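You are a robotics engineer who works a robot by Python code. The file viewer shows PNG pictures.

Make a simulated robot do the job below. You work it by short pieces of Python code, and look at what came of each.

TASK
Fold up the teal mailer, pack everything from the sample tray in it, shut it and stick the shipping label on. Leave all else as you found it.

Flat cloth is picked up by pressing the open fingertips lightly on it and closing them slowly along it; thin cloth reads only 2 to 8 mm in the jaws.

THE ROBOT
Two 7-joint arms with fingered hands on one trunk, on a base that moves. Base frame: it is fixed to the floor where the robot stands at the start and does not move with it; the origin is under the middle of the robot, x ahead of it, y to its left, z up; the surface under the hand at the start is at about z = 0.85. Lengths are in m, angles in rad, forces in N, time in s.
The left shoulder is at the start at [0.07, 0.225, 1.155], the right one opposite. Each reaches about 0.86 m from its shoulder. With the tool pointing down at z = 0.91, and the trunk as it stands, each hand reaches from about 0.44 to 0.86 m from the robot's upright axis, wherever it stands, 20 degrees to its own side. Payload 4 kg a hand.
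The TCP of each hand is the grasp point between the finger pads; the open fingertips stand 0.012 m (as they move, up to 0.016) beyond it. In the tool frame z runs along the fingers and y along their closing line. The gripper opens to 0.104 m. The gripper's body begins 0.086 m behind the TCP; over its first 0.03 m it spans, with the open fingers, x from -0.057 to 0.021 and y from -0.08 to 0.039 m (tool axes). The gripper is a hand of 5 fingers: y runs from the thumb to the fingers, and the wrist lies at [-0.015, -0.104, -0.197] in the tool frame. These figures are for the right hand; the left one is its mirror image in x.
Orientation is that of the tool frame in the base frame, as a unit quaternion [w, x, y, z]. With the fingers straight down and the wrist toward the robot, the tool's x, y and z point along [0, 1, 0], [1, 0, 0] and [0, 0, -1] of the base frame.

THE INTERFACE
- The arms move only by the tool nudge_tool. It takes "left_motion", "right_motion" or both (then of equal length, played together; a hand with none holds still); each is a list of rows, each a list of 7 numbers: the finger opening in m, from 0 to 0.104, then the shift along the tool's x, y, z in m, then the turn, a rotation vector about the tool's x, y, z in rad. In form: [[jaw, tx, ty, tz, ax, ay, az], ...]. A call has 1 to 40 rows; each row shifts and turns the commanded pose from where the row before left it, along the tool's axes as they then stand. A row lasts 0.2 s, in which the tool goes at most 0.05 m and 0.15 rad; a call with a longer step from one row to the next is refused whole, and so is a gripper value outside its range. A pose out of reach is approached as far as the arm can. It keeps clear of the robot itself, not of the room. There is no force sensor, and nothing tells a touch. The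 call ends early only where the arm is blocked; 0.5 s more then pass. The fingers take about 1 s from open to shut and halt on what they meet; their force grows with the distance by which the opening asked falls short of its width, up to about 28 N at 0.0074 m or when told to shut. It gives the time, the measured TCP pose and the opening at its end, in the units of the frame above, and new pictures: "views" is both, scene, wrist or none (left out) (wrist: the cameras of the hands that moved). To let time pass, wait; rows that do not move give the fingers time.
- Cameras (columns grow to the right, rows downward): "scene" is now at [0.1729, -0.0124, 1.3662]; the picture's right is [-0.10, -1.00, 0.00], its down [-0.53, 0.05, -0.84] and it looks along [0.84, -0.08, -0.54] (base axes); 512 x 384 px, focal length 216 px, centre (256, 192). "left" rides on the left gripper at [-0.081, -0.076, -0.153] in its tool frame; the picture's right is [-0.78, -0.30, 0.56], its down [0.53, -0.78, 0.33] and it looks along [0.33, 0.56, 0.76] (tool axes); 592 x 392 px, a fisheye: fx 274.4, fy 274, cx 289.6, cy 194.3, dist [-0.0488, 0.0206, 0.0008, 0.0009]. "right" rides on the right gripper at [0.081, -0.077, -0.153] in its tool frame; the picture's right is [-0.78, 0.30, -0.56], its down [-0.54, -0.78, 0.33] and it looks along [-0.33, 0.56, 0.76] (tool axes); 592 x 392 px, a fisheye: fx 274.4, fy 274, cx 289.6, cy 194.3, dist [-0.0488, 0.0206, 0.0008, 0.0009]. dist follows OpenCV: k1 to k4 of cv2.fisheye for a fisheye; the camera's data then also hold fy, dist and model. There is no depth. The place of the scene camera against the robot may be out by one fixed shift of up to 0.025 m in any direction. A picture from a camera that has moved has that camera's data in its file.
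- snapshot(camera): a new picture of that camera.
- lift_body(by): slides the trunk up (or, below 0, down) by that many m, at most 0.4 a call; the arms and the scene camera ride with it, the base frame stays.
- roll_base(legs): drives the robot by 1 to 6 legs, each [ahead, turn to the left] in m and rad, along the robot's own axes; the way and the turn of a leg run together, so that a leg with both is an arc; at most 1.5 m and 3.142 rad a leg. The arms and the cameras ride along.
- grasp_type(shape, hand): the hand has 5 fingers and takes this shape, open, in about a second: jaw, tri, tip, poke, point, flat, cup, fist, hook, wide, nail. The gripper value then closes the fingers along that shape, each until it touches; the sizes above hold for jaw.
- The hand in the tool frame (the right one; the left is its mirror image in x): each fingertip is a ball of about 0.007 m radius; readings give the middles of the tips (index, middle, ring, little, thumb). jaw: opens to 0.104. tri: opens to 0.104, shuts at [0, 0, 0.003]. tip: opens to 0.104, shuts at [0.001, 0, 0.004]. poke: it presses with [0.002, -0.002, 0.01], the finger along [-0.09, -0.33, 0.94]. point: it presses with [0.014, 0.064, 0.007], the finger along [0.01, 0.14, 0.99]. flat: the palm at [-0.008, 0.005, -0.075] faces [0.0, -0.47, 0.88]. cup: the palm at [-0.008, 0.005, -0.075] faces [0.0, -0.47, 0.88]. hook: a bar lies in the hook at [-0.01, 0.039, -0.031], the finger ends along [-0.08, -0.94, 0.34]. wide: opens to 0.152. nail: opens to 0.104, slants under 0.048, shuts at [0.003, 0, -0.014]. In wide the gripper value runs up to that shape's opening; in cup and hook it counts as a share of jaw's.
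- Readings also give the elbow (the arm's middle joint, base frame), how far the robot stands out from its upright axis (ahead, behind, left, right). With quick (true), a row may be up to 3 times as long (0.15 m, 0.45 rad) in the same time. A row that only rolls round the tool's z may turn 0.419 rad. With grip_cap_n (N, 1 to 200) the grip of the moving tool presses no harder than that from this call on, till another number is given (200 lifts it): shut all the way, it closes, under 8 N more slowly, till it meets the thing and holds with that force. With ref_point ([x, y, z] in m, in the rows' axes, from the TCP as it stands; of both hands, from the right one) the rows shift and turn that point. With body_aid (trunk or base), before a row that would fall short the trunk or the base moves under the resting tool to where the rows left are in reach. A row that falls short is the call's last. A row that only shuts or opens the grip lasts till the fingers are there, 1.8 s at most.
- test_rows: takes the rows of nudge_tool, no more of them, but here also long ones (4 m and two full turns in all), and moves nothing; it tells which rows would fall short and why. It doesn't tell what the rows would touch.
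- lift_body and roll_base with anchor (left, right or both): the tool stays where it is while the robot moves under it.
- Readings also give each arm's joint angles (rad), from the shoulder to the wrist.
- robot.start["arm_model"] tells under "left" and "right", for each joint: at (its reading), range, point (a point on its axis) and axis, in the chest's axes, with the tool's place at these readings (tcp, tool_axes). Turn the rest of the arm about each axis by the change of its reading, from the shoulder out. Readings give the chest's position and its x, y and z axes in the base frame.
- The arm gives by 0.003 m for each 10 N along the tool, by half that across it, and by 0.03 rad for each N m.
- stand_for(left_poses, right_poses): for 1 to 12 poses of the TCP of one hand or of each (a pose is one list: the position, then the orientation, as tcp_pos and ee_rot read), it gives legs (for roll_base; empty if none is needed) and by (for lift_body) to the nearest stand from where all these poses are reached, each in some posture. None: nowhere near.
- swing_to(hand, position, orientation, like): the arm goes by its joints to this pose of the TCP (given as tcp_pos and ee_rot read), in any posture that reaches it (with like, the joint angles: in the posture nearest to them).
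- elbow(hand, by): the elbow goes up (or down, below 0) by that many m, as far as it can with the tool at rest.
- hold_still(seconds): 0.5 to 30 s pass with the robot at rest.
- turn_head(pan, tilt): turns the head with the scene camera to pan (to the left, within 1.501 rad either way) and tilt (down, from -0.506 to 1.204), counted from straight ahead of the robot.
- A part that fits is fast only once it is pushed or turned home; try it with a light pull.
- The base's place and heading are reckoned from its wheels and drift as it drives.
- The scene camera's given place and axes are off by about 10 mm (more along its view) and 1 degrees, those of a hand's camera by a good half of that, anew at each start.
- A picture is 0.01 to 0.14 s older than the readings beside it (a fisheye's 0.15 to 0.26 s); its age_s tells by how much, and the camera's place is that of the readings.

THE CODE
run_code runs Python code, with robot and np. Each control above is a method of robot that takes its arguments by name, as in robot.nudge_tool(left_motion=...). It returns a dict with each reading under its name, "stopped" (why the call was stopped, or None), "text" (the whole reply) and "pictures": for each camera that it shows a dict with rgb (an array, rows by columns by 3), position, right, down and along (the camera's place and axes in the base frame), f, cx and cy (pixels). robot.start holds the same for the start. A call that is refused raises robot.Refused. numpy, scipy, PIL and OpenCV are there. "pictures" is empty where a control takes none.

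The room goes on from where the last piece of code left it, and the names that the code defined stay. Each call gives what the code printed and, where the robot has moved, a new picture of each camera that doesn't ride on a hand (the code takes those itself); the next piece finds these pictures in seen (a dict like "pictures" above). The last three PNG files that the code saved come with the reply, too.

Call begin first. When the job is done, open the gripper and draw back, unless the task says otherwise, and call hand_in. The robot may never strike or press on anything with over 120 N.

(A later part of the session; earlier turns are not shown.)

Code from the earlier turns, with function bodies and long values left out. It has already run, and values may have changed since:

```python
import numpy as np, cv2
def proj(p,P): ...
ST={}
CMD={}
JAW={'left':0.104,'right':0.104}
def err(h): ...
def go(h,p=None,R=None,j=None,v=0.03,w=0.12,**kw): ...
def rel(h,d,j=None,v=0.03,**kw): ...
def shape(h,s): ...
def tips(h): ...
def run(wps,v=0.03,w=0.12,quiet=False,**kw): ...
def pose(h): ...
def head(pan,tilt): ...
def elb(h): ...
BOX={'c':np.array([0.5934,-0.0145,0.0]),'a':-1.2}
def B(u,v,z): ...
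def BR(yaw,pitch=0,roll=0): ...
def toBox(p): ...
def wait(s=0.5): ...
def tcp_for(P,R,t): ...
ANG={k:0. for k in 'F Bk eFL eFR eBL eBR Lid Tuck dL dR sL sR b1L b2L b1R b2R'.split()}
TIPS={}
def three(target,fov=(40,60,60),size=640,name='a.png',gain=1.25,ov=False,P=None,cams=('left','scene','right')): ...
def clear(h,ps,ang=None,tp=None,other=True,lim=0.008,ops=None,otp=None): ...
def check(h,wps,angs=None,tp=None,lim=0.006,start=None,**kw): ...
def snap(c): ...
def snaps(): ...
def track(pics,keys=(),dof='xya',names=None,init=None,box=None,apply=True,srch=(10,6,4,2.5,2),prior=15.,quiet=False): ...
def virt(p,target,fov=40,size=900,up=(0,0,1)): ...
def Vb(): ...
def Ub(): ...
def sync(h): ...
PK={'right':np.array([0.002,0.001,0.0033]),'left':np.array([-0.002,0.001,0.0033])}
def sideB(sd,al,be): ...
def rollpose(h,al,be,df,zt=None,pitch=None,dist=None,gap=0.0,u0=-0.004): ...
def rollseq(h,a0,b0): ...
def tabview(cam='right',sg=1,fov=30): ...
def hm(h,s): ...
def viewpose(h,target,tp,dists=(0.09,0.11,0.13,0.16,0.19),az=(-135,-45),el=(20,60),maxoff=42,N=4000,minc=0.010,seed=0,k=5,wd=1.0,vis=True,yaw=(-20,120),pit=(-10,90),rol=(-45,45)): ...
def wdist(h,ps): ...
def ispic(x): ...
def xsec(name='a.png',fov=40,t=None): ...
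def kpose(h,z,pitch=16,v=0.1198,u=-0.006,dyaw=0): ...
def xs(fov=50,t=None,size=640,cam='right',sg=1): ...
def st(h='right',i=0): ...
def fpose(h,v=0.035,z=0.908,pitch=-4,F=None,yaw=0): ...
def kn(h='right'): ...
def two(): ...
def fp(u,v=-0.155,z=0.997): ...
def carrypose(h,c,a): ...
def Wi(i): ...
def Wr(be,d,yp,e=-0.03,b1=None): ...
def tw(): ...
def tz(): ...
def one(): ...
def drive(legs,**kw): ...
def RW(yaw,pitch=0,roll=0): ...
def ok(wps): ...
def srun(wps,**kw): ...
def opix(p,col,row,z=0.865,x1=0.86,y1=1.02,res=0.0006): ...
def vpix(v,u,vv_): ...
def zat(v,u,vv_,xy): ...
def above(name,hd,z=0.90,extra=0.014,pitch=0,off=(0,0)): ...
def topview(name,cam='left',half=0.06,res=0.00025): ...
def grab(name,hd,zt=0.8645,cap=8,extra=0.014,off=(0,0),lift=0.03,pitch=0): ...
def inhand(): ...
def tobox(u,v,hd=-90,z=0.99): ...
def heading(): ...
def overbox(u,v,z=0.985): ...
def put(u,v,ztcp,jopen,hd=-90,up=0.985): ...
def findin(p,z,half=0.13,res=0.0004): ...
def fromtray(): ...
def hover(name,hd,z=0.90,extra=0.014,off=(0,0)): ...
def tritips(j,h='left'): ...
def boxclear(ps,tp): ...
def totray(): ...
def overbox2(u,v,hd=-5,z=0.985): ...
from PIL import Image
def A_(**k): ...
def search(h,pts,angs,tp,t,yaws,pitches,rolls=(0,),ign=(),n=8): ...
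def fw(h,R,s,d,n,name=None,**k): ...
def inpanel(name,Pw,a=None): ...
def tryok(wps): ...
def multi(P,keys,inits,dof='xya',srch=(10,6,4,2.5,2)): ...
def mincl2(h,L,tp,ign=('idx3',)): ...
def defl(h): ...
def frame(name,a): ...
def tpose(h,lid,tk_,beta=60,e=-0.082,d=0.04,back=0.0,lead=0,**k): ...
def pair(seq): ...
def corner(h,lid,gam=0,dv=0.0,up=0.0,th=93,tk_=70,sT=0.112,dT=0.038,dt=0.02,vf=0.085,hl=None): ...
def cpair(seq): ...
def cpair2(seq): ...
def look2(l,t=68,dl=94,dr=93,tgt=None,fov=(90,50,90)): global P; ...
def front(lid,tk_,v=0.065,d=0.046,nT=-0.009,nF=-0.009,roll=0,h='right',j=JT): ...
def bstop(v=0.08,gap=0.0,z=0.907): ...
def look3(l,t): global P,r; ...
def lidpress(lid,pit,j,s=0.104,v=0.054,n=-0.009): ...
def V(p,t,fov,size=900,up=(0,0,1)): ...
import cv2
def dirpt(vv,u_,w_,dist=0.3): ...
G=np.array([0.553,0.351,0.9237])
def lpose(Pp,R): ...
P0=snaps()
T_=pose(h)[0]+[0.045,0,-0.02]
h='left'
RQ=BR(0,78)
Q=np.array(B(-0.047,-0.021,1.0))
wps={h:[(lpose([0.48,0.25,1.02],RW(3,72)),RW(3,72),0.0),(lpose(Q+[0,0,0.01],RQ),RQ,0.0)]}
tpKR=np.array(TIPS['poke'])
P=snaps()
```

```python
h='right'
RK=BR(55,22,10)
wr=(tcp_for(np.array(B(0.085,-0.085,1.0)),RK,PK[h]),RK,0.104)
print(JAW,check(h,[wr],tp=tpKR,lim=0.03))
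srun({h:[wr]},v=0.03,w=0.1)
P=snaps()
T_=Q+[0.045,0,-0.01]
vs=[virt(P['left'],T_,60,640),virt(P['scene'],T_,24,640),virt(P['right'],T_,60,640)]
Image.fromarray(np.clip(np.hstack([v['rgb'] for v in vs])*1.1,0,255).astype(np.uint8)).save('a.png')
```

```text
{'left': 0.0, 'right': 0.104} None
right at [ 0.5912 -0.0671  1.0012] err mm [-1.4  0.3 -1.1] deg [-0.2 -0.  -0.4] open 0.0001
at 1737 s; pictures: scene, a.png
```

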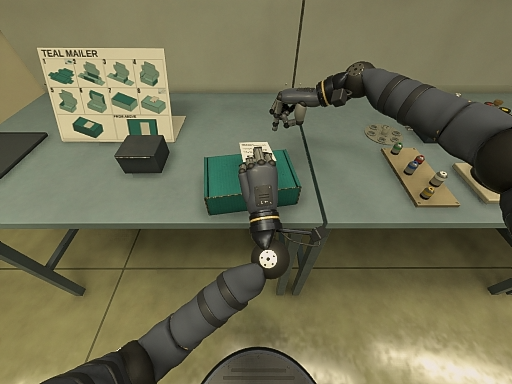

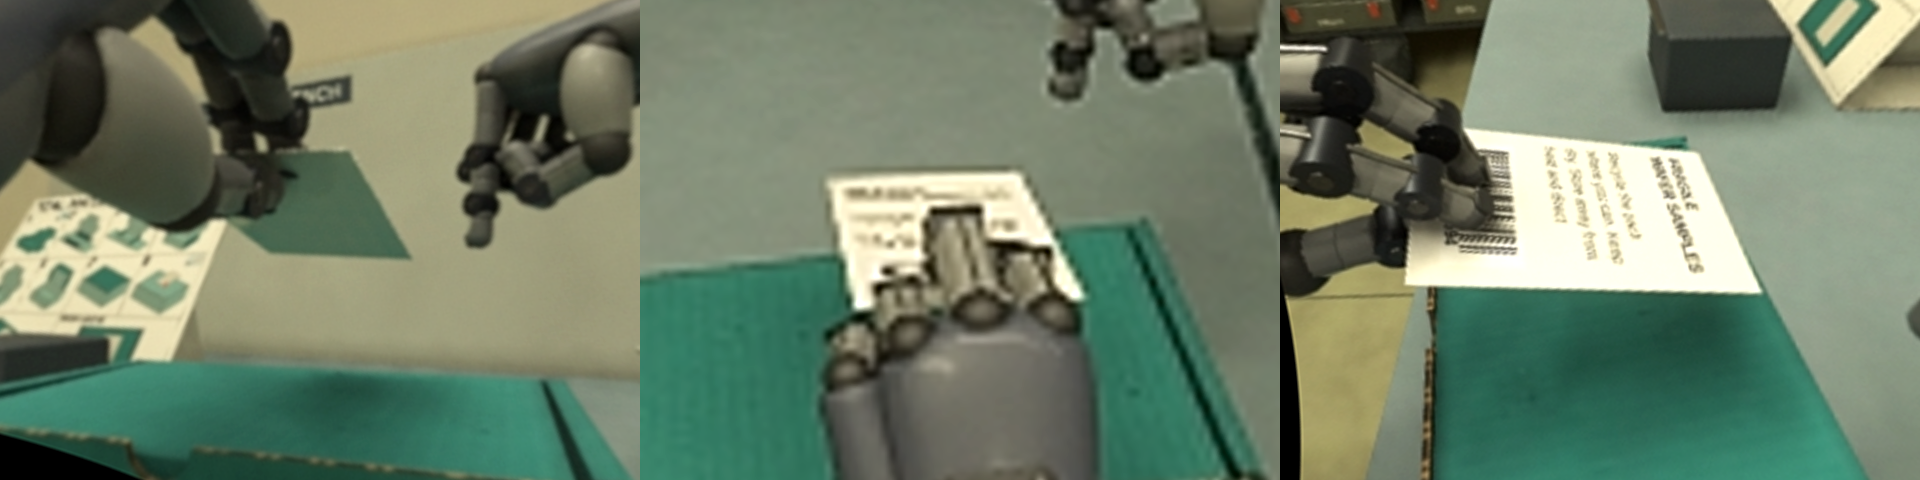

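```python
from scipy.optimize import least_squares
from scipy.spatial.transform import Rotation as Rot
LC={'NR':[-0.0578,-0.039,0],'FR':[0.0578,-0.039,0],'FL':[0.0578,0.039,0],'NL':[-0.0578,0.039,0]}
def pj(v,X):
    d=np.array(X)-v['position']; return np.array([v['cx']+v['f']*(d@v['right'])/(d@v['along']),v['cy']+v['f']*(d@v['down'])/(d@v['along'])])
def fitlabel(vs,ob,x0,wt=(1,0.4,1)):
    def res(x):
        R=Rot.from_euler('ZYX',x[3:],degrees=True).as_matrix()
        return np.concatenate([wt[i]*(pj(vs[i],x[:3]+R@LC[k])-np.array(uv)) for i,k,uv in ob])
    s=least_squares(res,x0,x_scale=[.001]*3+[1]*3); return s.x,np.round(s.fun,1)
ob=[(0,'NR',(350,151)),(0,'FR',(412,259)),(0,'FL',(270,253)),(1,'FL',(187,174)),(1,'FR',(381,172)),(1,'NR',(445,298)),(2,'NR',(126,284)),(2,'FR',(481,293)),(2,'FL',(421,153))]
x,f_=fitlabel(vs,ob,np.r_[T_,8,15,0]); print(np.round(x,4),f_)
r=multi(P,['Lid'],[dict(Lid=90)],srch=(6,4,2.5,2))
print(BOX)
Rl=Rot.from_euler('ZYX',x[3:],degrees=True).as_matrix()
print({k:toBox(x[:3]+Rl@v) for k,v in LC.items()})
p_,R_=pose('left'); print('pinch in label',np.round(Rl.T@(p_+R_@[0,0,0.004]-x[:3]),4))
```

```text
[ 0.4919 -0.0103  0.9998  6.9282 13.8174  3.764 ] [-2.  -1.4  0.9  1.6 -2.2  1.  -3.2 -0.1 -3.  -1.7 -2.8 -2.2 -2.9  2.5  4.9  2.8 -0.5 -1.5]
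track c [0.4983 0.0067 0.    ] a 8.1 d {'x': 2.5, 'y': -1.7, 'a': 1.6} {'Lid': 89.8} n 743 med 0.43
{'c': array([0.4958, 0.0084, 0.    ]), 'a': np.float64(7.64151044233827)}
{'NR': array([-0.0636, -0.0562,  1.0111]), 'FR': array([ 0.0487, -0.0576,  0.9835]), 'FL': array([0.0509, 0.0202, 0.9885]), 'NL': array([-0.0614,  0.0216,  1.0161])}
pinch in label [-0.0432 -0.0027 -0.0018]
at 1737 s; pictures: none, as the robot has not moved
```

```python
BOX['c']=np.array([0.4975,0.007,0]); BOX['a']=8.1
h='left'
p_,R_=pose(h)
Rin=R_.T@Rl; pin=R_.T@(x[:3]-p_)
def labelpose(hgt,tilt=14.5,u_far=0.056,v=-0.021):
    Rd=Rot.from_euler('ZYX',[BOX['a'],tilt,0],degrees=True).as_matrix()
    c=np.array(B(u_far,v,0.9245+hgt))-Rd@[0.0578,0,0]
    R=Rd@Rin.T
    return c-R@pin,R,c,Rd
p1,R1,c1,Rd=labelpose(0.0)
print(p1,np.degrees(np.arcsin(R1[2,1])),clear(h,(p1,R1),ANG,tritips(0.0,h),lim=0.02,other=False))
print(clear(h,(p1,R1),ANG,tritips(0.008,h),lim=0.02,other=False))
p1,R1,c1,Rd=labelpose(0.03); p2,R2_,c2,Rd=labelpose(0.008)
srun({h:[(p1,R1,0.0),(p2,R2_,0.0)]},v=0.008,w=0.04)
wr=(tcp_for(np.array(B(0.075,-0.075,0.965)),RK,PK['right']),RK,0.104)
srun({'right':[wr]},v=0.02)
P=snaps()
T_=np.array(B(0,-0.021,0.94))
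vs=[virt(P['left'],T_,50,640),virt(P['scene'],T_,22,640),virt(P['right'],T_,60,640)]
Image.fromarray(np.clip(np.hstack([v['rgb'] for v in vs])*1.1,0,255).astype(np.uint8)).save('a.png')
p_,R_=pose(h); cc=p_+R_@pin; Rc=R_@Rin
for i,v in enumerate(vs): print(i,{k:np.round(pj(v,cc+Rc@q)).tolist() for k,q in LC.items()})
```

```text
[ 0.4552 -0.023   0.9489] 76.66243150965727 [('F', 'ring2', 14), ('F', 'ring3', 15), ('F', 'lit2', 18), ('F', 'lit3', 19), ('F', 'th1', 6), ('F', 'th2', -3), ('F', 'th3', 2), ('Lid', 'ring2', 15), ('Lid', 'ring3', 16), ('Lid', 'th1', 7), ('Lid', 'th2', 0), ('Lid', 'th3', 2), ('Tuck', 'ring2', 16), ('Tuck', 'ring3', 17), ('Tuck', 'th1', 7), ('Tuck', 'th2', 2), ('Tuck', 'th3', 6)]
[('F', 'ring2', 14), ('F', 'ring3', 15), ('F', 'lit2', 18), ('F', 'lit3', 19), ('F', 'th1', 6), ('F', 'th2', -7), ('F', 'th3', -1), ('Lid', 'ring2', 15), ('Lid', 'ring3', 16), ('Lid', 'th1', 7), ('Lid', 'th2', -4), ('Lid', 'th3', -2), ('Tuck', 'ring2', 16), ('Tuck', 'ring3', 17), ('Tuck', 'th1', 6), ('Tuck', 'th2', -2), ('Tuck', 'th3', 3)]
left at [ 0.4539 -0.0224  0.9551] err mm [-1.3  0.6 -1.8] deg [-0.1  0.4  0.3] open 0.0001
right at [ 0.5837 -0.0586  0.9657] err mm [ 0.1  1.1 -1.6] deg [-0.2 -0.  -0.4] open 0.0001
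0 {'NR': [376.0, 139.0], 'FR': [465.0, 271.0], 'FL': [284.0, 272.0], 'NL': [116.0, 162.0]}
1 {'NR': [464.0, 294.0], 'FR': [393.0, 155.0], 'FL': [195.0, 177.0], 'NL': [229.0, 323.0]}
2 {'NR': [165.0, 330.0], 'FR': [497.0, 301.0], 'FL': [411.0, 167.0], 'NL': [143.0, 161.0]}
at 1740 s; pictures: scene, a.png
```

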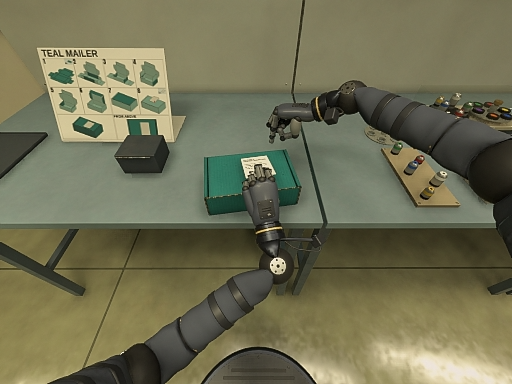

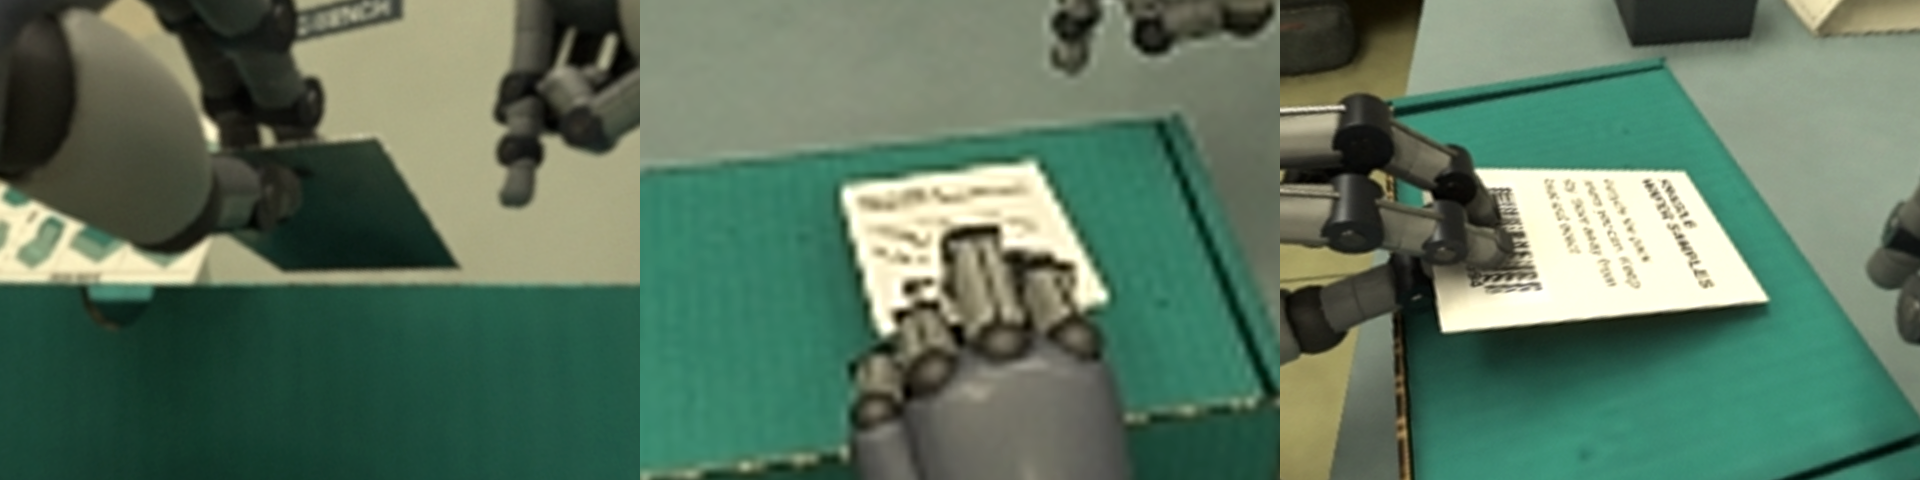

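```python
ob=[(0,'NR',(377,138)),(0,'FR',(461,267)),(0,'FL',(286,269)),(1,'FL',(200,185)),(1,'FR',(394,162)),(1,'NR',(470,301)),(2,'NR',(162,333)),(2,'FR',(491,301)),(2,'FL',(405,171))]
x,f_=fitlabel(vs,ob,x); print(np.round(x,4),f_)
r=multi(P,['Lid'],[dict(Lid=90)],srch=(6,4,2.5,2))
r2=track({'right':P['right']},[],apply=False,srch=(6,4,2.5,2))
Rl=Rot.from_euler('ZYX',x[3:],degrees=True).as_matrix()
print({k:toBox(x[:3]+Rl@v) for k,v in LC.items()})
p_,R_=pose('left'); Rin=R_.T@Rl; pin=R_.T@(x[:3]-p_)
for tl in (17,19,21):
    p1,R1,c1,Rd=labelpose(0.0,tl)
    print(tl,p1,[c for c in clear('left',(p1,R1),ANG,tritips(0.008,'left'),lim=0.012,other=False)])
three(B(0,-0.02,0.925),fov=(60,35,85),P=P,ov=True)
```

```text
[ 0.4974 -0.014   0.9452  8.5678 14.5219 -0.5781] [ 0.  -0.4  2.8  1.8 -4.1  3.3 -1.9 -1.7 -0.  -2.2 -0.8 -1.3 -3.   1.1  2.3  0.3  1.9 -2.9]
track c [0.4982 0.005  0.    ] a 8.1 d {'x': 0.7, 'y': -2.0, 'a': -0.1} {'Lid': 88.9} n 644 med 0.42
track c [0.4985 0.0051 0.    ] a 7.8 d {'x': 1.0, 'y': -1.9, 'a': -1.1} {} n 228 med 0.26
{'NR': array([-0.0586, -0.0603,  0.9601]), 'FR': array([ 0.0533, -0.0593,  0.9311]), 'FL': array([0.0525, 0.0187, 0.9303]), 'NL': array([-0.0594,  0.0177,  0.9593])}
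17 [ 0.4582 -0.0218  0.9536] [('F', 'th1', 7), ('F', 'th2', 0), ('F', 'th3', 4), ('Lid', 'th1', 9), ('Lid', 'th2', 2), ('Lid', 'th3', 3), ('Tuck', 'th1', 8), ('Tuck', 'th2', 5), ('Tuck', 'th3', 9)]
19 [ 0.4592 -0.0217  0.957 ] [('F', 'th1', 9), ('F', 'th2', 4), ('F', 'th3', 8), ('Lid', 'th1', 12), ('Lid', 'th2', 6), ('Lid', 'th3', 8), ('Tuck', 'th1', 12), ('Tuck', 'th2', 9)]
21 [ 0.4604 -0.0215  0.9604] [('F', 'th2', 9), ('F', 'th3', 12), ('Lid', 'th2', 10)]
at 1740 s; pictures: a.png
```

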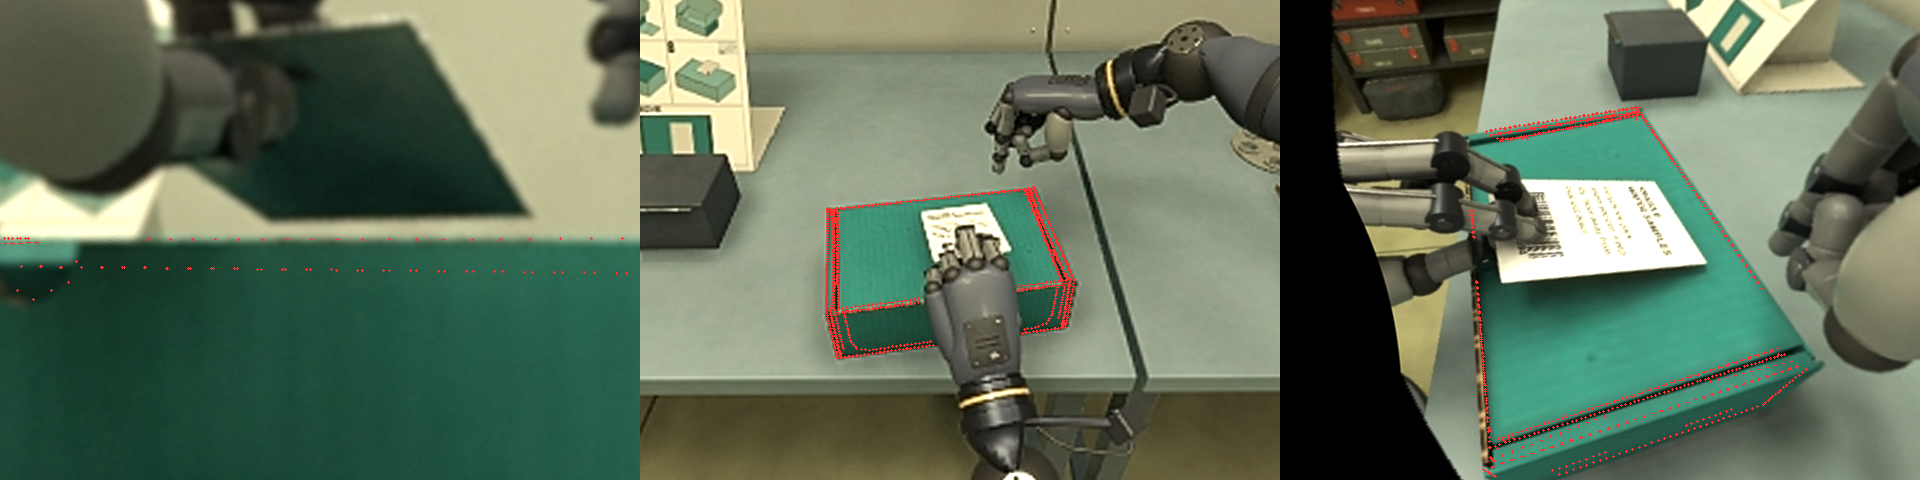

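```python
BOX['c']=np.array([0.498,0.0055,0]); BOX['a']=8.0
p1,R1,c1,Rd=labelpose(0.008,19); p2,R2_,c2,Rd=labelpose(0.0012,19)
off=np.array([0.001,-0.0005,0])
srun({'left':[(p1+off,R1,0.0)]},v=0.005,w=0.03)
srun({'left':[(p2+off,R2_,0.0)]},v=0.003,w=0.03)
def pk(u,v,z): return (tcp_for(np.array(B(u,v,z)),RK,PK['right']),RK,0.104)
w1,w2=pk(0.0505,-0.021,0.962),pk(0.0505,-0.021,0.940)
print(clear('right',w2[:2],ANG,tpKR,lim=0.04))
srun({'right':[w1,w2]},v=0.012)
P=snaps()
print(toBox(tips('right')[0]))
T_=np.array(B(0.02,-0.021,0.935))
three(T_,fov=(40,22,60),P=P,gain=1.1)
```

```text
left at [ 0.4605 -0.0226  0.9635] err mm [-0.2  1.  -1.5] deg [ 0.   0.1 -0. ] open 0.0001
left at [ 0.4592 -0.0227  0.9549] err mm [-1.5  0.9 -3.3] deg [0. 0. 0.] open 0.0001
[('Bk', 'idx2', 25), ('Bk', 'idx3', 22), ('Bk', 'mid1', 32), ('Bk', 'mid2', 33), ('Bk', 'mid3', 38), ('Bk', 'ring1', 31), ('Bk', 'ring2', 32), ('Bk', 'ring3', 35), ('Bk', 'lit2', 39), ('Bk', 'lit3', 40), ('Lid', 'idx2', 19), ('Lid', 'idx3', 6), ('Lid', 'mid1', 30), ('Lid', 'mid2', 29), ('Lid', 'mid3', 30), ('Lid', 'ring1', 30), ('Lid', 'ring2', 31), ('Lid', 'ring3', 32), ('Lid', 'lit2', 38), ('Lid', 'lit3', 39), ('Lid', 'th1', 33), ('Lid', 'th2', 24), ('Lid', 'th3', 26), ('OTHER', 'th1', 32), ('OTHER', 'th2', 36), ('OTHER', 'th3', 40)]
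right at [ 0.553  -0.0125  0.9422] err mm [ 0.8 -1.3 -0.1] deg [-0.1 -0.   0.1] open 0.0001
[ 0.0509 -0.0221  0.9403]
at 1744 s; pictures: scene, a.png
```

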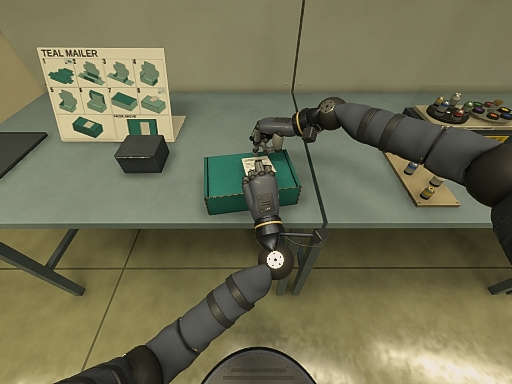

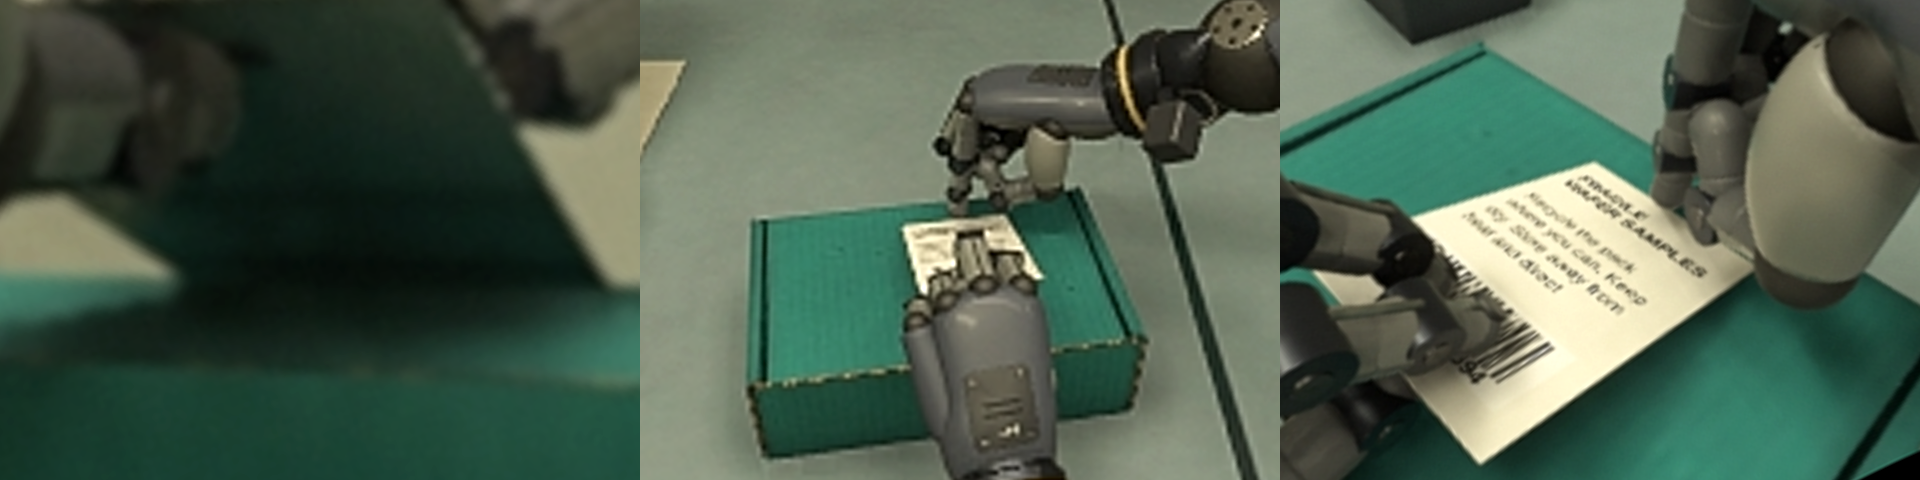

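```python
srun({'right':[pk(0.0485,-0.020,0.9325)]},v=0.002)
print(toBox(tips('right')[0]))
go('left',j=0.009)
P0=snaps()
U_=np.array(Ub())
pl,Rl_=CMD['left'][0].copy(),CMD['left'][1].copy()
run({'left':[(pl-0.012*U_+[0,0,0.001],Rl_,0.009),(pl-0.024*U_+[0,0,0.002],Rl_,0.009),(pl-0.045*U_+[0,0,0.004],Rl_,0.009)],
     'right':[pk(0.0485,-0.020,0.9320),pk(0.0485,-0.020,0.9305),pk(0.0485,-0.020,0.9290)]},v=0.005)
wait(0.5)
P=snaps()
T_=np.array(B(0.0,-0.021,0.93))
Image.fromarray(np.clip(1.1*np.vstack([np.hstack([V(Q['left'],T_,45,640),V(Q['scene'],T_,24,640),V(Q['right'],T_,70,640)]) for Q in (P0,P)]),0,255).astype(np.uint8)).save('a.png')
```

```text
right at [ 0.5505 -0.012   0.935 ] err mm [ 0.4 -1.5  0.2] deg [-0.1 -0.3  0. ] open 0.0001
[ 0.0485 -0.0212  0.9331]
left at [ 0.4588 -0.0224  0.955 ] err mm [-1.8  1.3 -3.2] deg [0. 0. 0.] open 0.0073
left at [ 0.4146 -0.028   0.9615] err mm [-1.5  1.9 -0.7] deg [0. 0. 0.] open 0.009
right at [ 0.5506 -0.0113  0.9343] err mm [ 0.5 -0.8  3. ] deg [ 0.  -0.4 -0. ] open 0.0001
at 1750 s; pictures: scene, a.png
```

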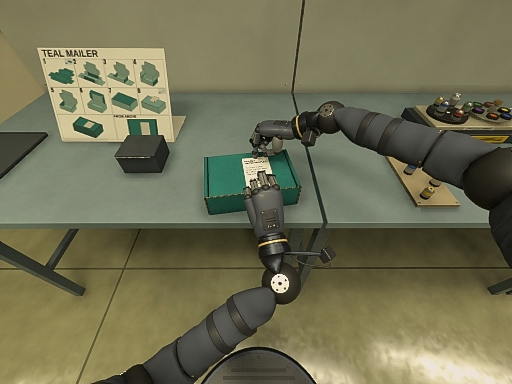

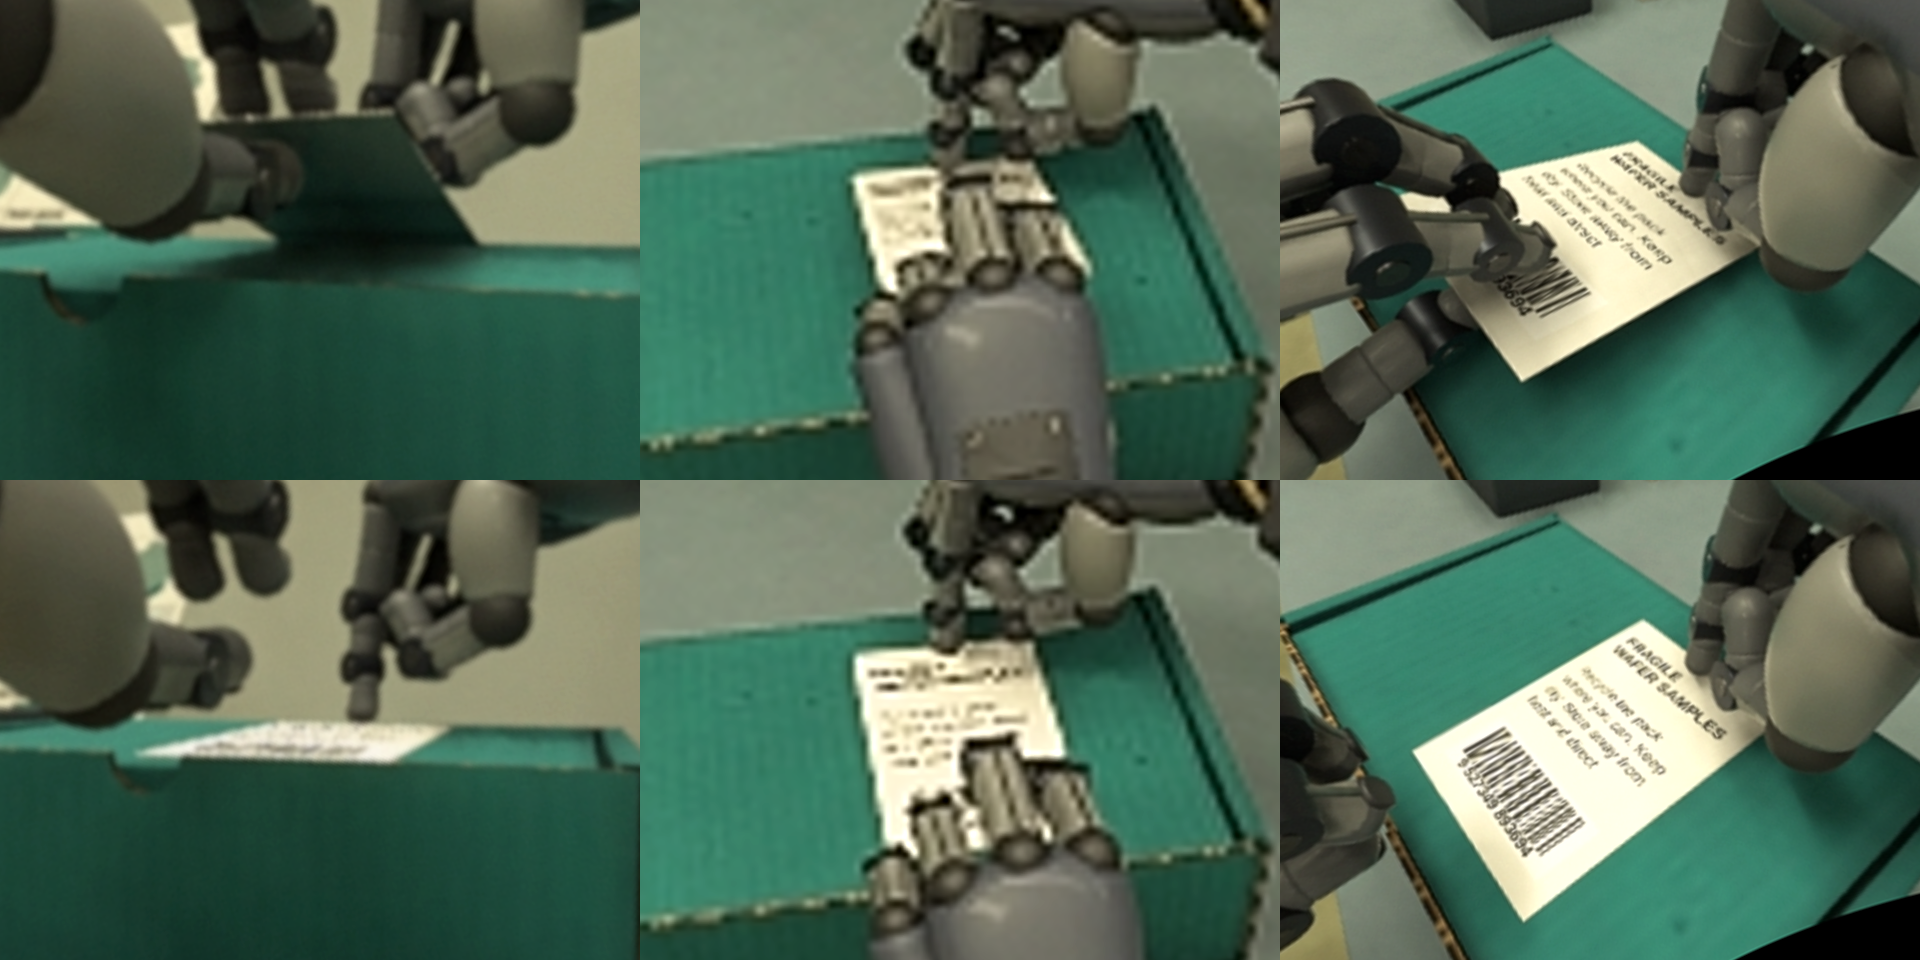

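```python
rel('right',[0,0,0.03],v=0.008,quiet=True)
wps={'left':[(CMD['left'][0]+[-0.02,0.0,0.03],CMD['left'][1],0.02),(np.array([0.42,0.20,1.02]),RW(-15,55),0.02)]}
srun(wps,v=0.03,w=0.1)
P=snaps()
r=multi(P,['Lid'],[dict(Lid=90)],srch=(6,4,2.5,2))
BOX.update(r[0][1])
def boxortho(p,z=0.925,res=0.0004):
    us=np.arange(0.10,-0.10,-res); vs_=np.arange(0.14,-0.14,-res)
    UU,VV=np.meshgrid(us,vs_,indexing='ij')
    X=np.array(B(0,0,z))+UU[...,None]*np.array(Ub())+VV[...,None]*np.array(Vb())
    uv=np.array(proj(p,X.reshape(-1,3)))
    if uv.shape[0]==2: uv=uv.T
    uv=uv[:,:2].reshape(len(us),len(vs_),2).astype(np.float32)
    im=cv2.remap(p['rgb'],uv[...,0],uv[...,1],cv2.INTER_CUBIC).copy()
    def px(u,v): return (int(round((0.14-v)/res)),int(round((0.10-u)/res)))
    for u,v in ((0.056,0.018),(0.056,-0.060),(-0.060,-0.060),(-0.060,0.018),(0.079,0.1245),(0.079,-0.1245),(-0.081,-0.1245),(-0.081,0.1245)): cv2.circle(im,px(u,v),3,(255,0,0),-1)
    return im
Image.fromarray(np.hstack([boxortho(P[c]) for c in ('scene','right')])).save('a.png')
```

```text
left at [0.4188 0.2008 1.0197] err mm [-1.2  0.8 -0.3] deg [-0.   0.1 -0.2] open 0.0192
track c [0.4971 0.0073 0.    ] a 7.5 d {'x': -0.9, 'y': 1.8, 'a': -1.6} {'Lid': 89.7} n 859 med 0.59
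at 1754 s; pictures: scene, a.png
```

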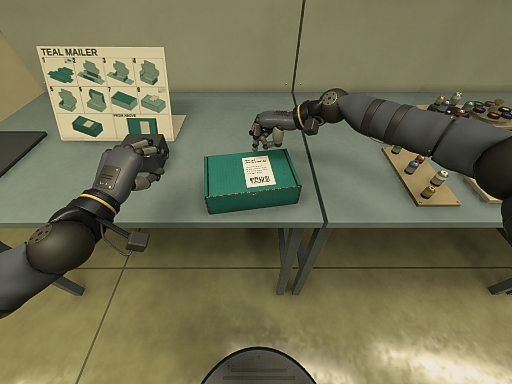

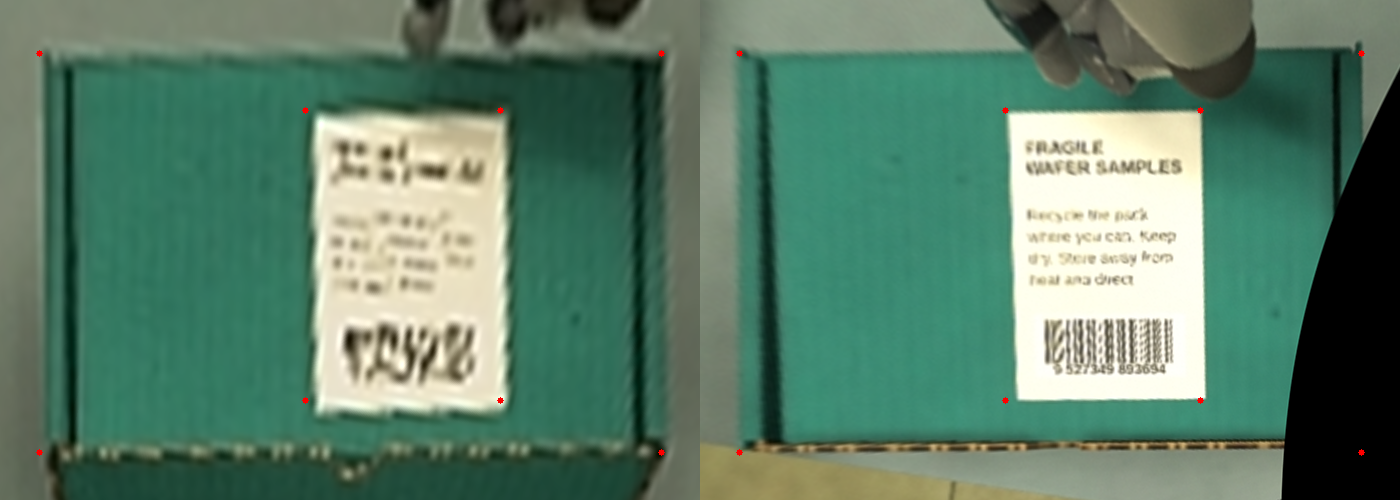

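```python
h='right'
pts=[(-0.002,-0.022),(0.045,-0.022),(0.045,0.006),(-0.002,0.006),(-0.049,0.005),(-0.049,-0.022),(-0.049,-0.050),(-0.002,-0.050),(0.045,-0.050),(0.022,-0.022),(-0.026,-0.022)]
allw=[]
for u_,v_ in pts: allw+=[pk(u_,v_,0.942),pk(u_,v_,0.927),pk(u_,v_,0.942)]
print(tryok({h:allw[:18]}),tryok({h:allw[15:]}))
for i,(u_,v_) in enumerate(pts):
    zt=0.9283+min(0,(u_-0.045))*0.028
    run({h:[pk(u_,v_,0.941)]},v=0.02,quiet=True)
    run({h:[pk(u_,v_,0.934),pk(u_,v_,zt)]},v=0.003,quiet=True)
    wait(1.0)
    print((u_,v_),round(zt,4),np.round(err(h)[0]*1000,1),toBox(tips(h)[0]))
    run({h:[pk(u_,v_,0.941)]},v=0.006,quiet=True)
run({h:[pk(0.048,-0.02,0.962)]},v=0.02)
P=snaps()
Image.fromarray(np.hstack([boxortho(P[c]) for c in ('scene','right')])).save('a.png')
```

```text
ok ok
(-0.002, -0.022) 0.927 [-1.  -1.2  3.4] [-0.0032 -0.023   0.9303]
(0.045, -0.022) 0.9283 [-2.2 -0.4  3.5] [ 0.0426 -0.0219  0.9324]
(0.045, 0.006) 0.9283 [ 0.5 -1.8  3. ] [0.0437 0.0015 0.9315]
(-0.002, 0.006) 0.927 [-1.7 -1.2  2.7] [-0.0042  0.0051  0.9299]
(-0.049, 0.005) 0.9257 [-0.7  0.2  3.6] [-0.0494  0.0049  0.9292]
(-0.049, -0.022) 0.9257 [ 0.4 -0.2  3.5] [-0.0504 -0.0231  0.9294]
(-0.049, -0.05) 0.9257 [-1.2 -0.3  4.1] [-0.05  -0.051  0.93 ]
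(-0.002, -0.05) 0.927 [-0.5 -1.5  3.4] [-0.003  -0.0525  0.9308]
(0.045, -0.05) 0.9283 [ 0.5 -0.5  4. ] [ 0.0455 -0.0508  0.9333]
(0.022, -0.022) 0.9277 [-1.2 -2.4  3.5] [ 0.02   -0.0259  0.9316]
(-0.026, -0.022) 0.9263 [-0.7 -2.   2.1] [-0.0276 -0.0242  0.9278]
right at [ 0.5466 -0.0111  0.9631] err mm [-2.  -1.9 -1.2] deg [-0.1 -0.1  0.2] open 0.0001
at 1805 s; pictures: scene, a.png
```

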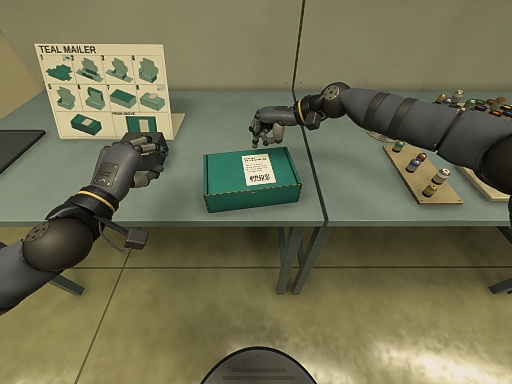

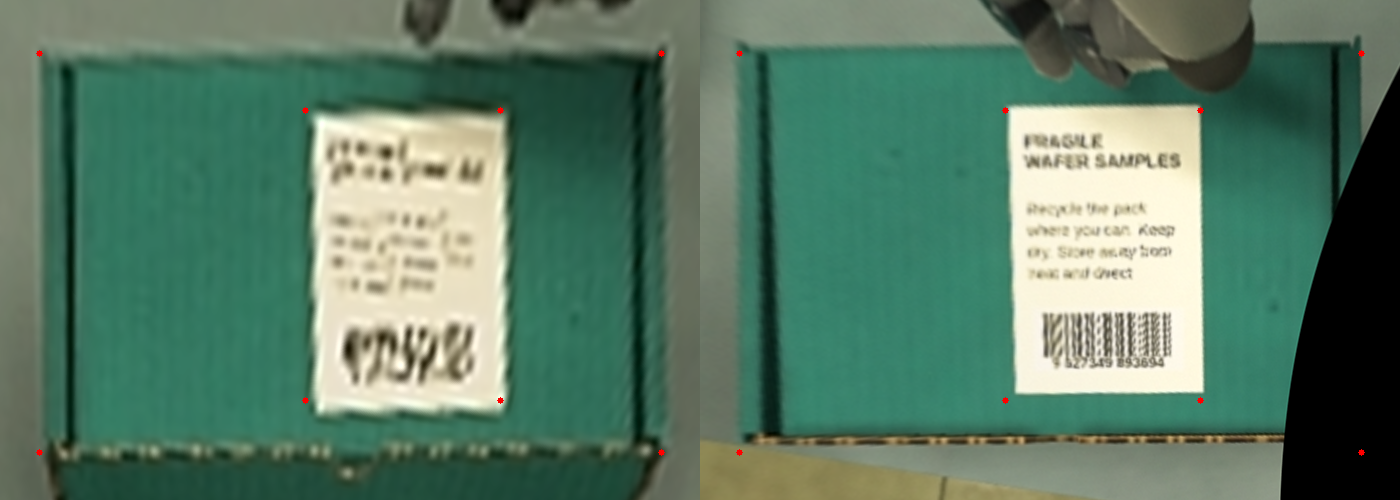

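```python
h='right'
Pbefore=P
run({h:[pk(-0.04,-0.028,0.945)]},v=0.02,quiet=True)
run({h:[pk(-0.04,-0.028,0.934),pk(-0.04,-0.028,0.9285)]},v=0.003)
run({h:[pk(-0.04,-0.014,0.9285)]},v=0.002)
print(toBox(tips(h)[0]))
run({h:[pk(-0.04,-0.015,0.942)]},v=0.005,quiet=True)
run({h:[pk(0.048,-0.02,0.962)]},v=0.02)
P=snaps()
r=multi(P,['Lid'],[dict(Lid=90)],srch=(6,4,2.5,2))
Image.fromarray(np.hstack([boxortho(Q['right']) for Q in (Pbefore,P)])).save('a.png')
```

```text
right at [ 0.4625 -0.0292  0.9312] err mm [ 0.1 -0.6  0.4] deg [-0.2 -0.1 -0.1] open 0.0001
right at [ 0.4594 -0.0163  0.9317] err mm [-1.2 -1.6  0.9] deg [-0.3 -0.1  0.1] open 0.0001
[-0.0415 -0.0152  0.9293]
right at [ 0.5486 -0.0104  0.9633] err mm [ 0.  -1.2 -1. ] deg [-0.2 -0.  -0. ] open 0.0001
track c [0.4961 0.0063 0.    ] a 7.4 d {'x': -1.0, 'y': -1.1, 'a': -0.4} {'Lid': 90.9} n 865 med 0.61
at 1812 s; pictures: scene, a.png
```

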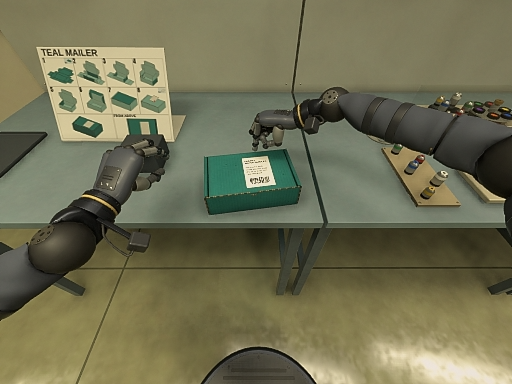

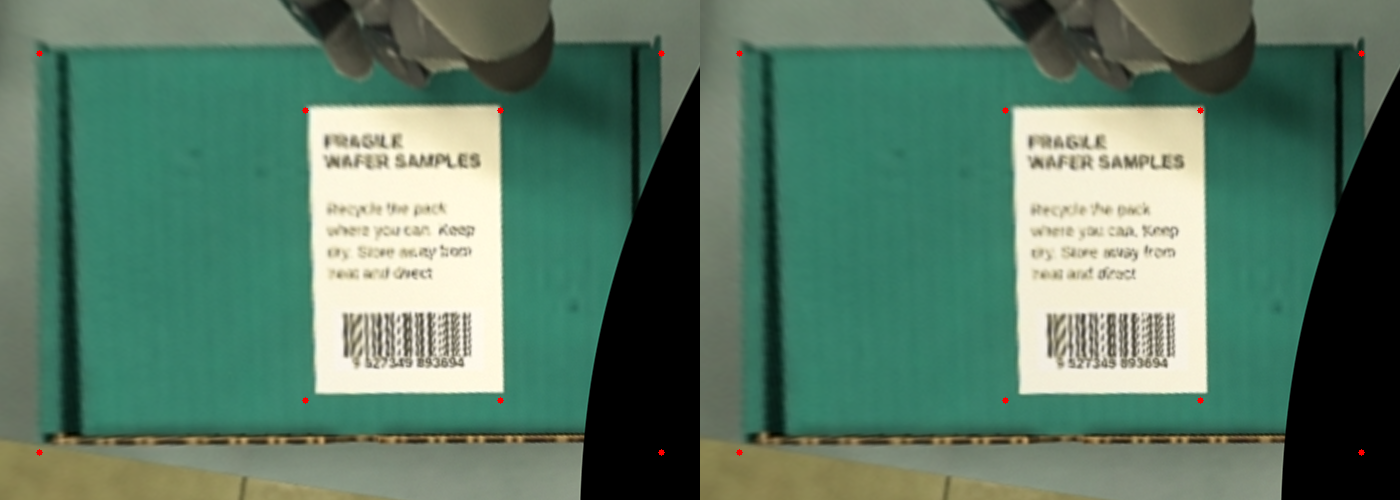

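```python
h='right'
Pbefore=P
run({h:[pk(-0.03,-0.022,0.945)]},v=0.02,quiet=True)
run({h:[pk(-0.03,-0.022,0.934),pk(-0.03,-0.022,0.9275)]},v=0.003)
run({h:[pk(-0.01,-0.022,0.928)]},v=0.003)
print(toBox(tips(h)[0]))
Pm=snaps()
r=multi(Pm,['Lid'],[dict(Lid=90)],srch=(10,6,4,2.5,2))
run({h:[pk(-0.011,-0.022,0.942)]},v=0.005,quiet=True)
run({h:[pk(0.048,-0.02,0.962)]},v=0.02)
P=snaps()
r=multi(P,['Lid'],[dict(Lid=90)],srch=(10,6,4,2.5,2))
Image.fromarray(np.hstack([boxortho(Q['right']) for Q in (Pbefore,P)])).save('a.png')
```

```text
right at [ 0.4691 -0.023   0.9318] err mm [-2.4 -1.6  2. ] deg [-0.2 -0.1  0. ] open 0.0001
right at [ 0.4901 -0.0201  0.9323] err mm [-1.2 -1.3  2. ] deg [-0.2 -0.1 -0.1] open 0.0001
[-0.0127 -0.0232  0.9299]
track c [0.4963 0.0046 0.    ] a 7.3 d {'x': -0.8, 'y': -2.7, 'a': -0.8} {'Lid': 90.6} n 806 med 0.64
right at [ 0.5478 -0.0112  0.9648] err mm [-0.8 -2.1  0.5] deg [-0.1 -0.   0.1] open 0.0001
track c [0.4968 0.0062 0.    ] a 7.2 d {'x': -0.2, 'y': -1.1, 'a': -1.2} {'Lid': 90.5} n 871 med 0.58
at 1820 s; pictures: scene, a.png
```

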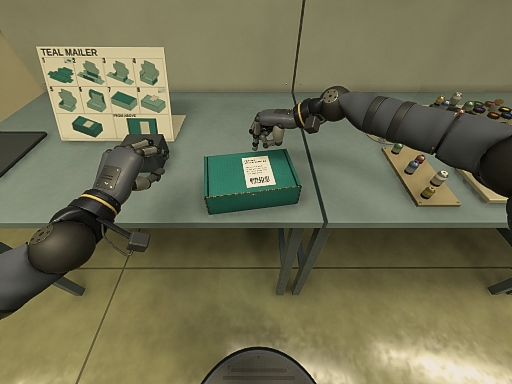

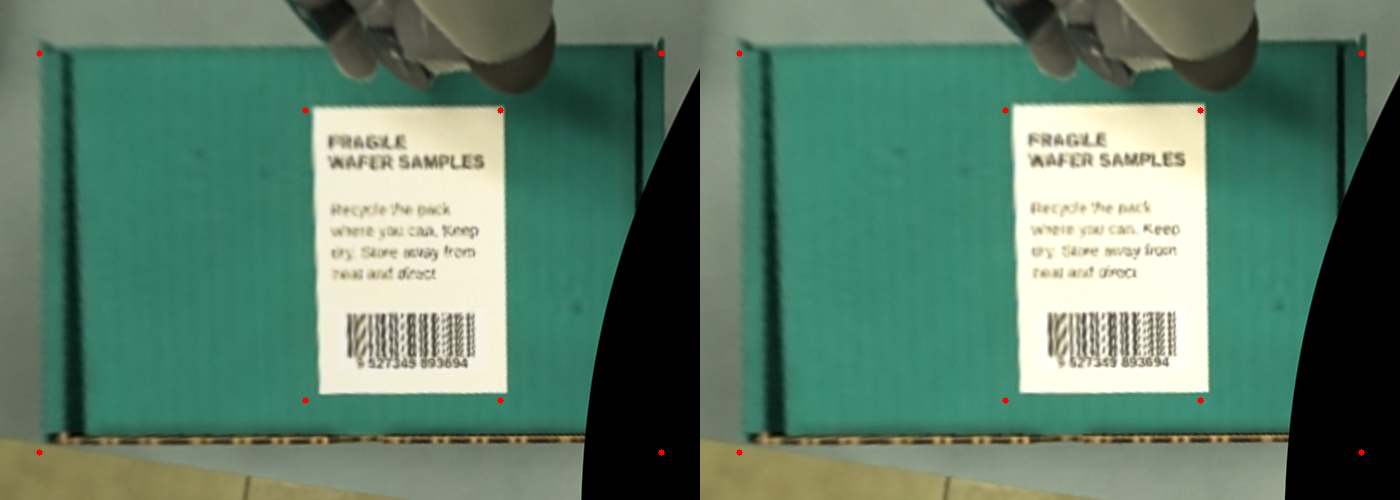

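```python
h='right'
def zt(u_): return 0.9292+(u_-0.045)*0.026
for v_ in (0.009,-0.011,-0.031,-0.051):
    run({h:[pk(-0.05,v_,0.943)]},v=0.025,quiet=True)
    run({h:[pk(-0.05,v_,0.934),pk(-0.05,v_,zt(-0.05))]},v=0.003,quiet=True)
    run({h:[pk(0.0,v_,zt(0.0)),pk(0.051,v_,zt(0.051))]},v=0.006)
    run({h:[pk(0.05,v_,0.943)]},v=0.006,quiet=True)
run({h:[pk(0.048,-0.02,0.962)]},v=0.02)
P=snaps()
r=multi(P,['Lid'],[dict(Lid=90)],srch=(10,6,4,2.5,2))
Image.fromarray(np.hstack([boxortho(Q['right']) for Q in (Pbefore,P)])).save('a.png')
```

```text
right at [0.5451 0.0177 0.9337] err mm [-2.7 -2.3  2. ] deg [-0.1 -0.   0.1] open 0.0001
right at [ 0.5509 -0.0005  0.9338] err mm [ 0.5 -0.7  2.1] deg [-0.   0.   0.2] open 0.0001
right at [ 0.5548 -0.0203  0.9325] err mm [ 1.8 -0.6  0.8] deg [-0.3 -0.   0.1] open 0.0001
right at [ 0.5564 -0.0404  0.9335] err mm [ 0.8 -0.8  1.8] deg [-0.2  0.1  0.1] open 0.0001
right at [ 0.5501 -0.0108  0.9672] err mm [ 1.5 -1.6  2.9] deg [-0.3 -0.1  0.1] open 0.0001
track c [0.4971 0.0064 0.    ] a 7.1 d {'x': 0.1, 'y': -0.9, 'a': -1.4} {'Lid': 90.7} n 870 med 0.48
at 1853 s; pictures: scene, a.png
```

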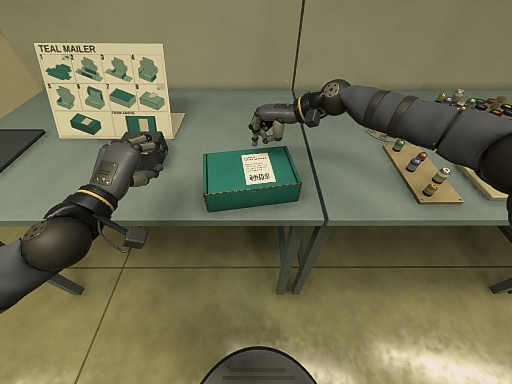

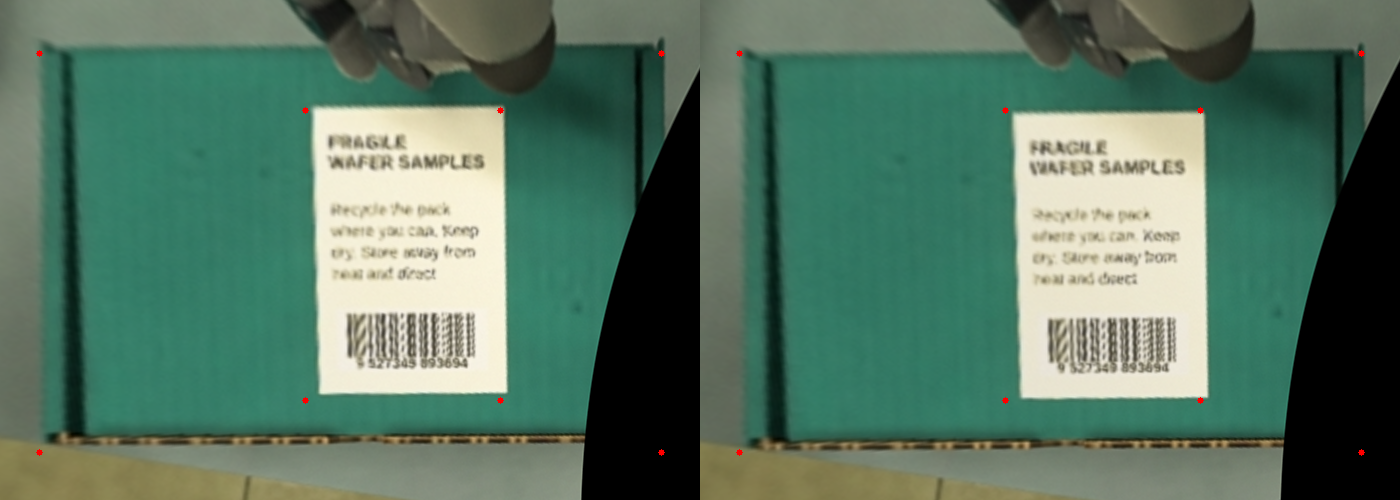

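```python
srun({'right':[(CMD['right'][0]+[0,-0.02,0.06],RK,0.104),(np.array([0.42,-0.28,1.08]),RW(40,25,10),0.104)]},v=0.035,w=0.1)
srun({'left':[(np.array([0.36,0.27,1.06]),RW(-20,45),0.104)]},v=0.035,w=0.1)
shape('left','jaw'); shape('right','jaw')
wait(10)
P=snaps()
r=multi(P,['Lid'],[dict(Lid=90)],srch=(10,6,4,2.5,2))
three(B(0,0,0.90),fov=(50,38,45),P=P,name='a.png',gain=1.15)
head(0.85,0.62); Pt=snap('scene')
head(-0.6,0.65); Po=snap('scene')
head(0,0.85)
Image.fromarray(np.hstack([Pt['rgb'],Po['rgb']])).resize((1792,672),Image.LANCZOS).save('b.png')
print(ST['left_opening'], ST['right_opening'])
```

```text
right at [ 0.4218 -0.2804  1.0826] err mm [ 1.8 -0.4  2.6] deg [ 0.  -0.1 -0.3] open 0.0001
left at [0.3602 0.2721 1.0586] err mm [ 0.2  2.1 -1.4] deg [-0.2  0.   0.2] open 0.0975
track c [0.492  0.0062 0.    ] a 7.9 d {'x': -5.0, 'y': -1.1, 'a': 1.3} {'Lid': 89.3} n 1072 med 0.59
0.0968 0.1037
at 1876 s; pictures: scene, a.png, b.png
```

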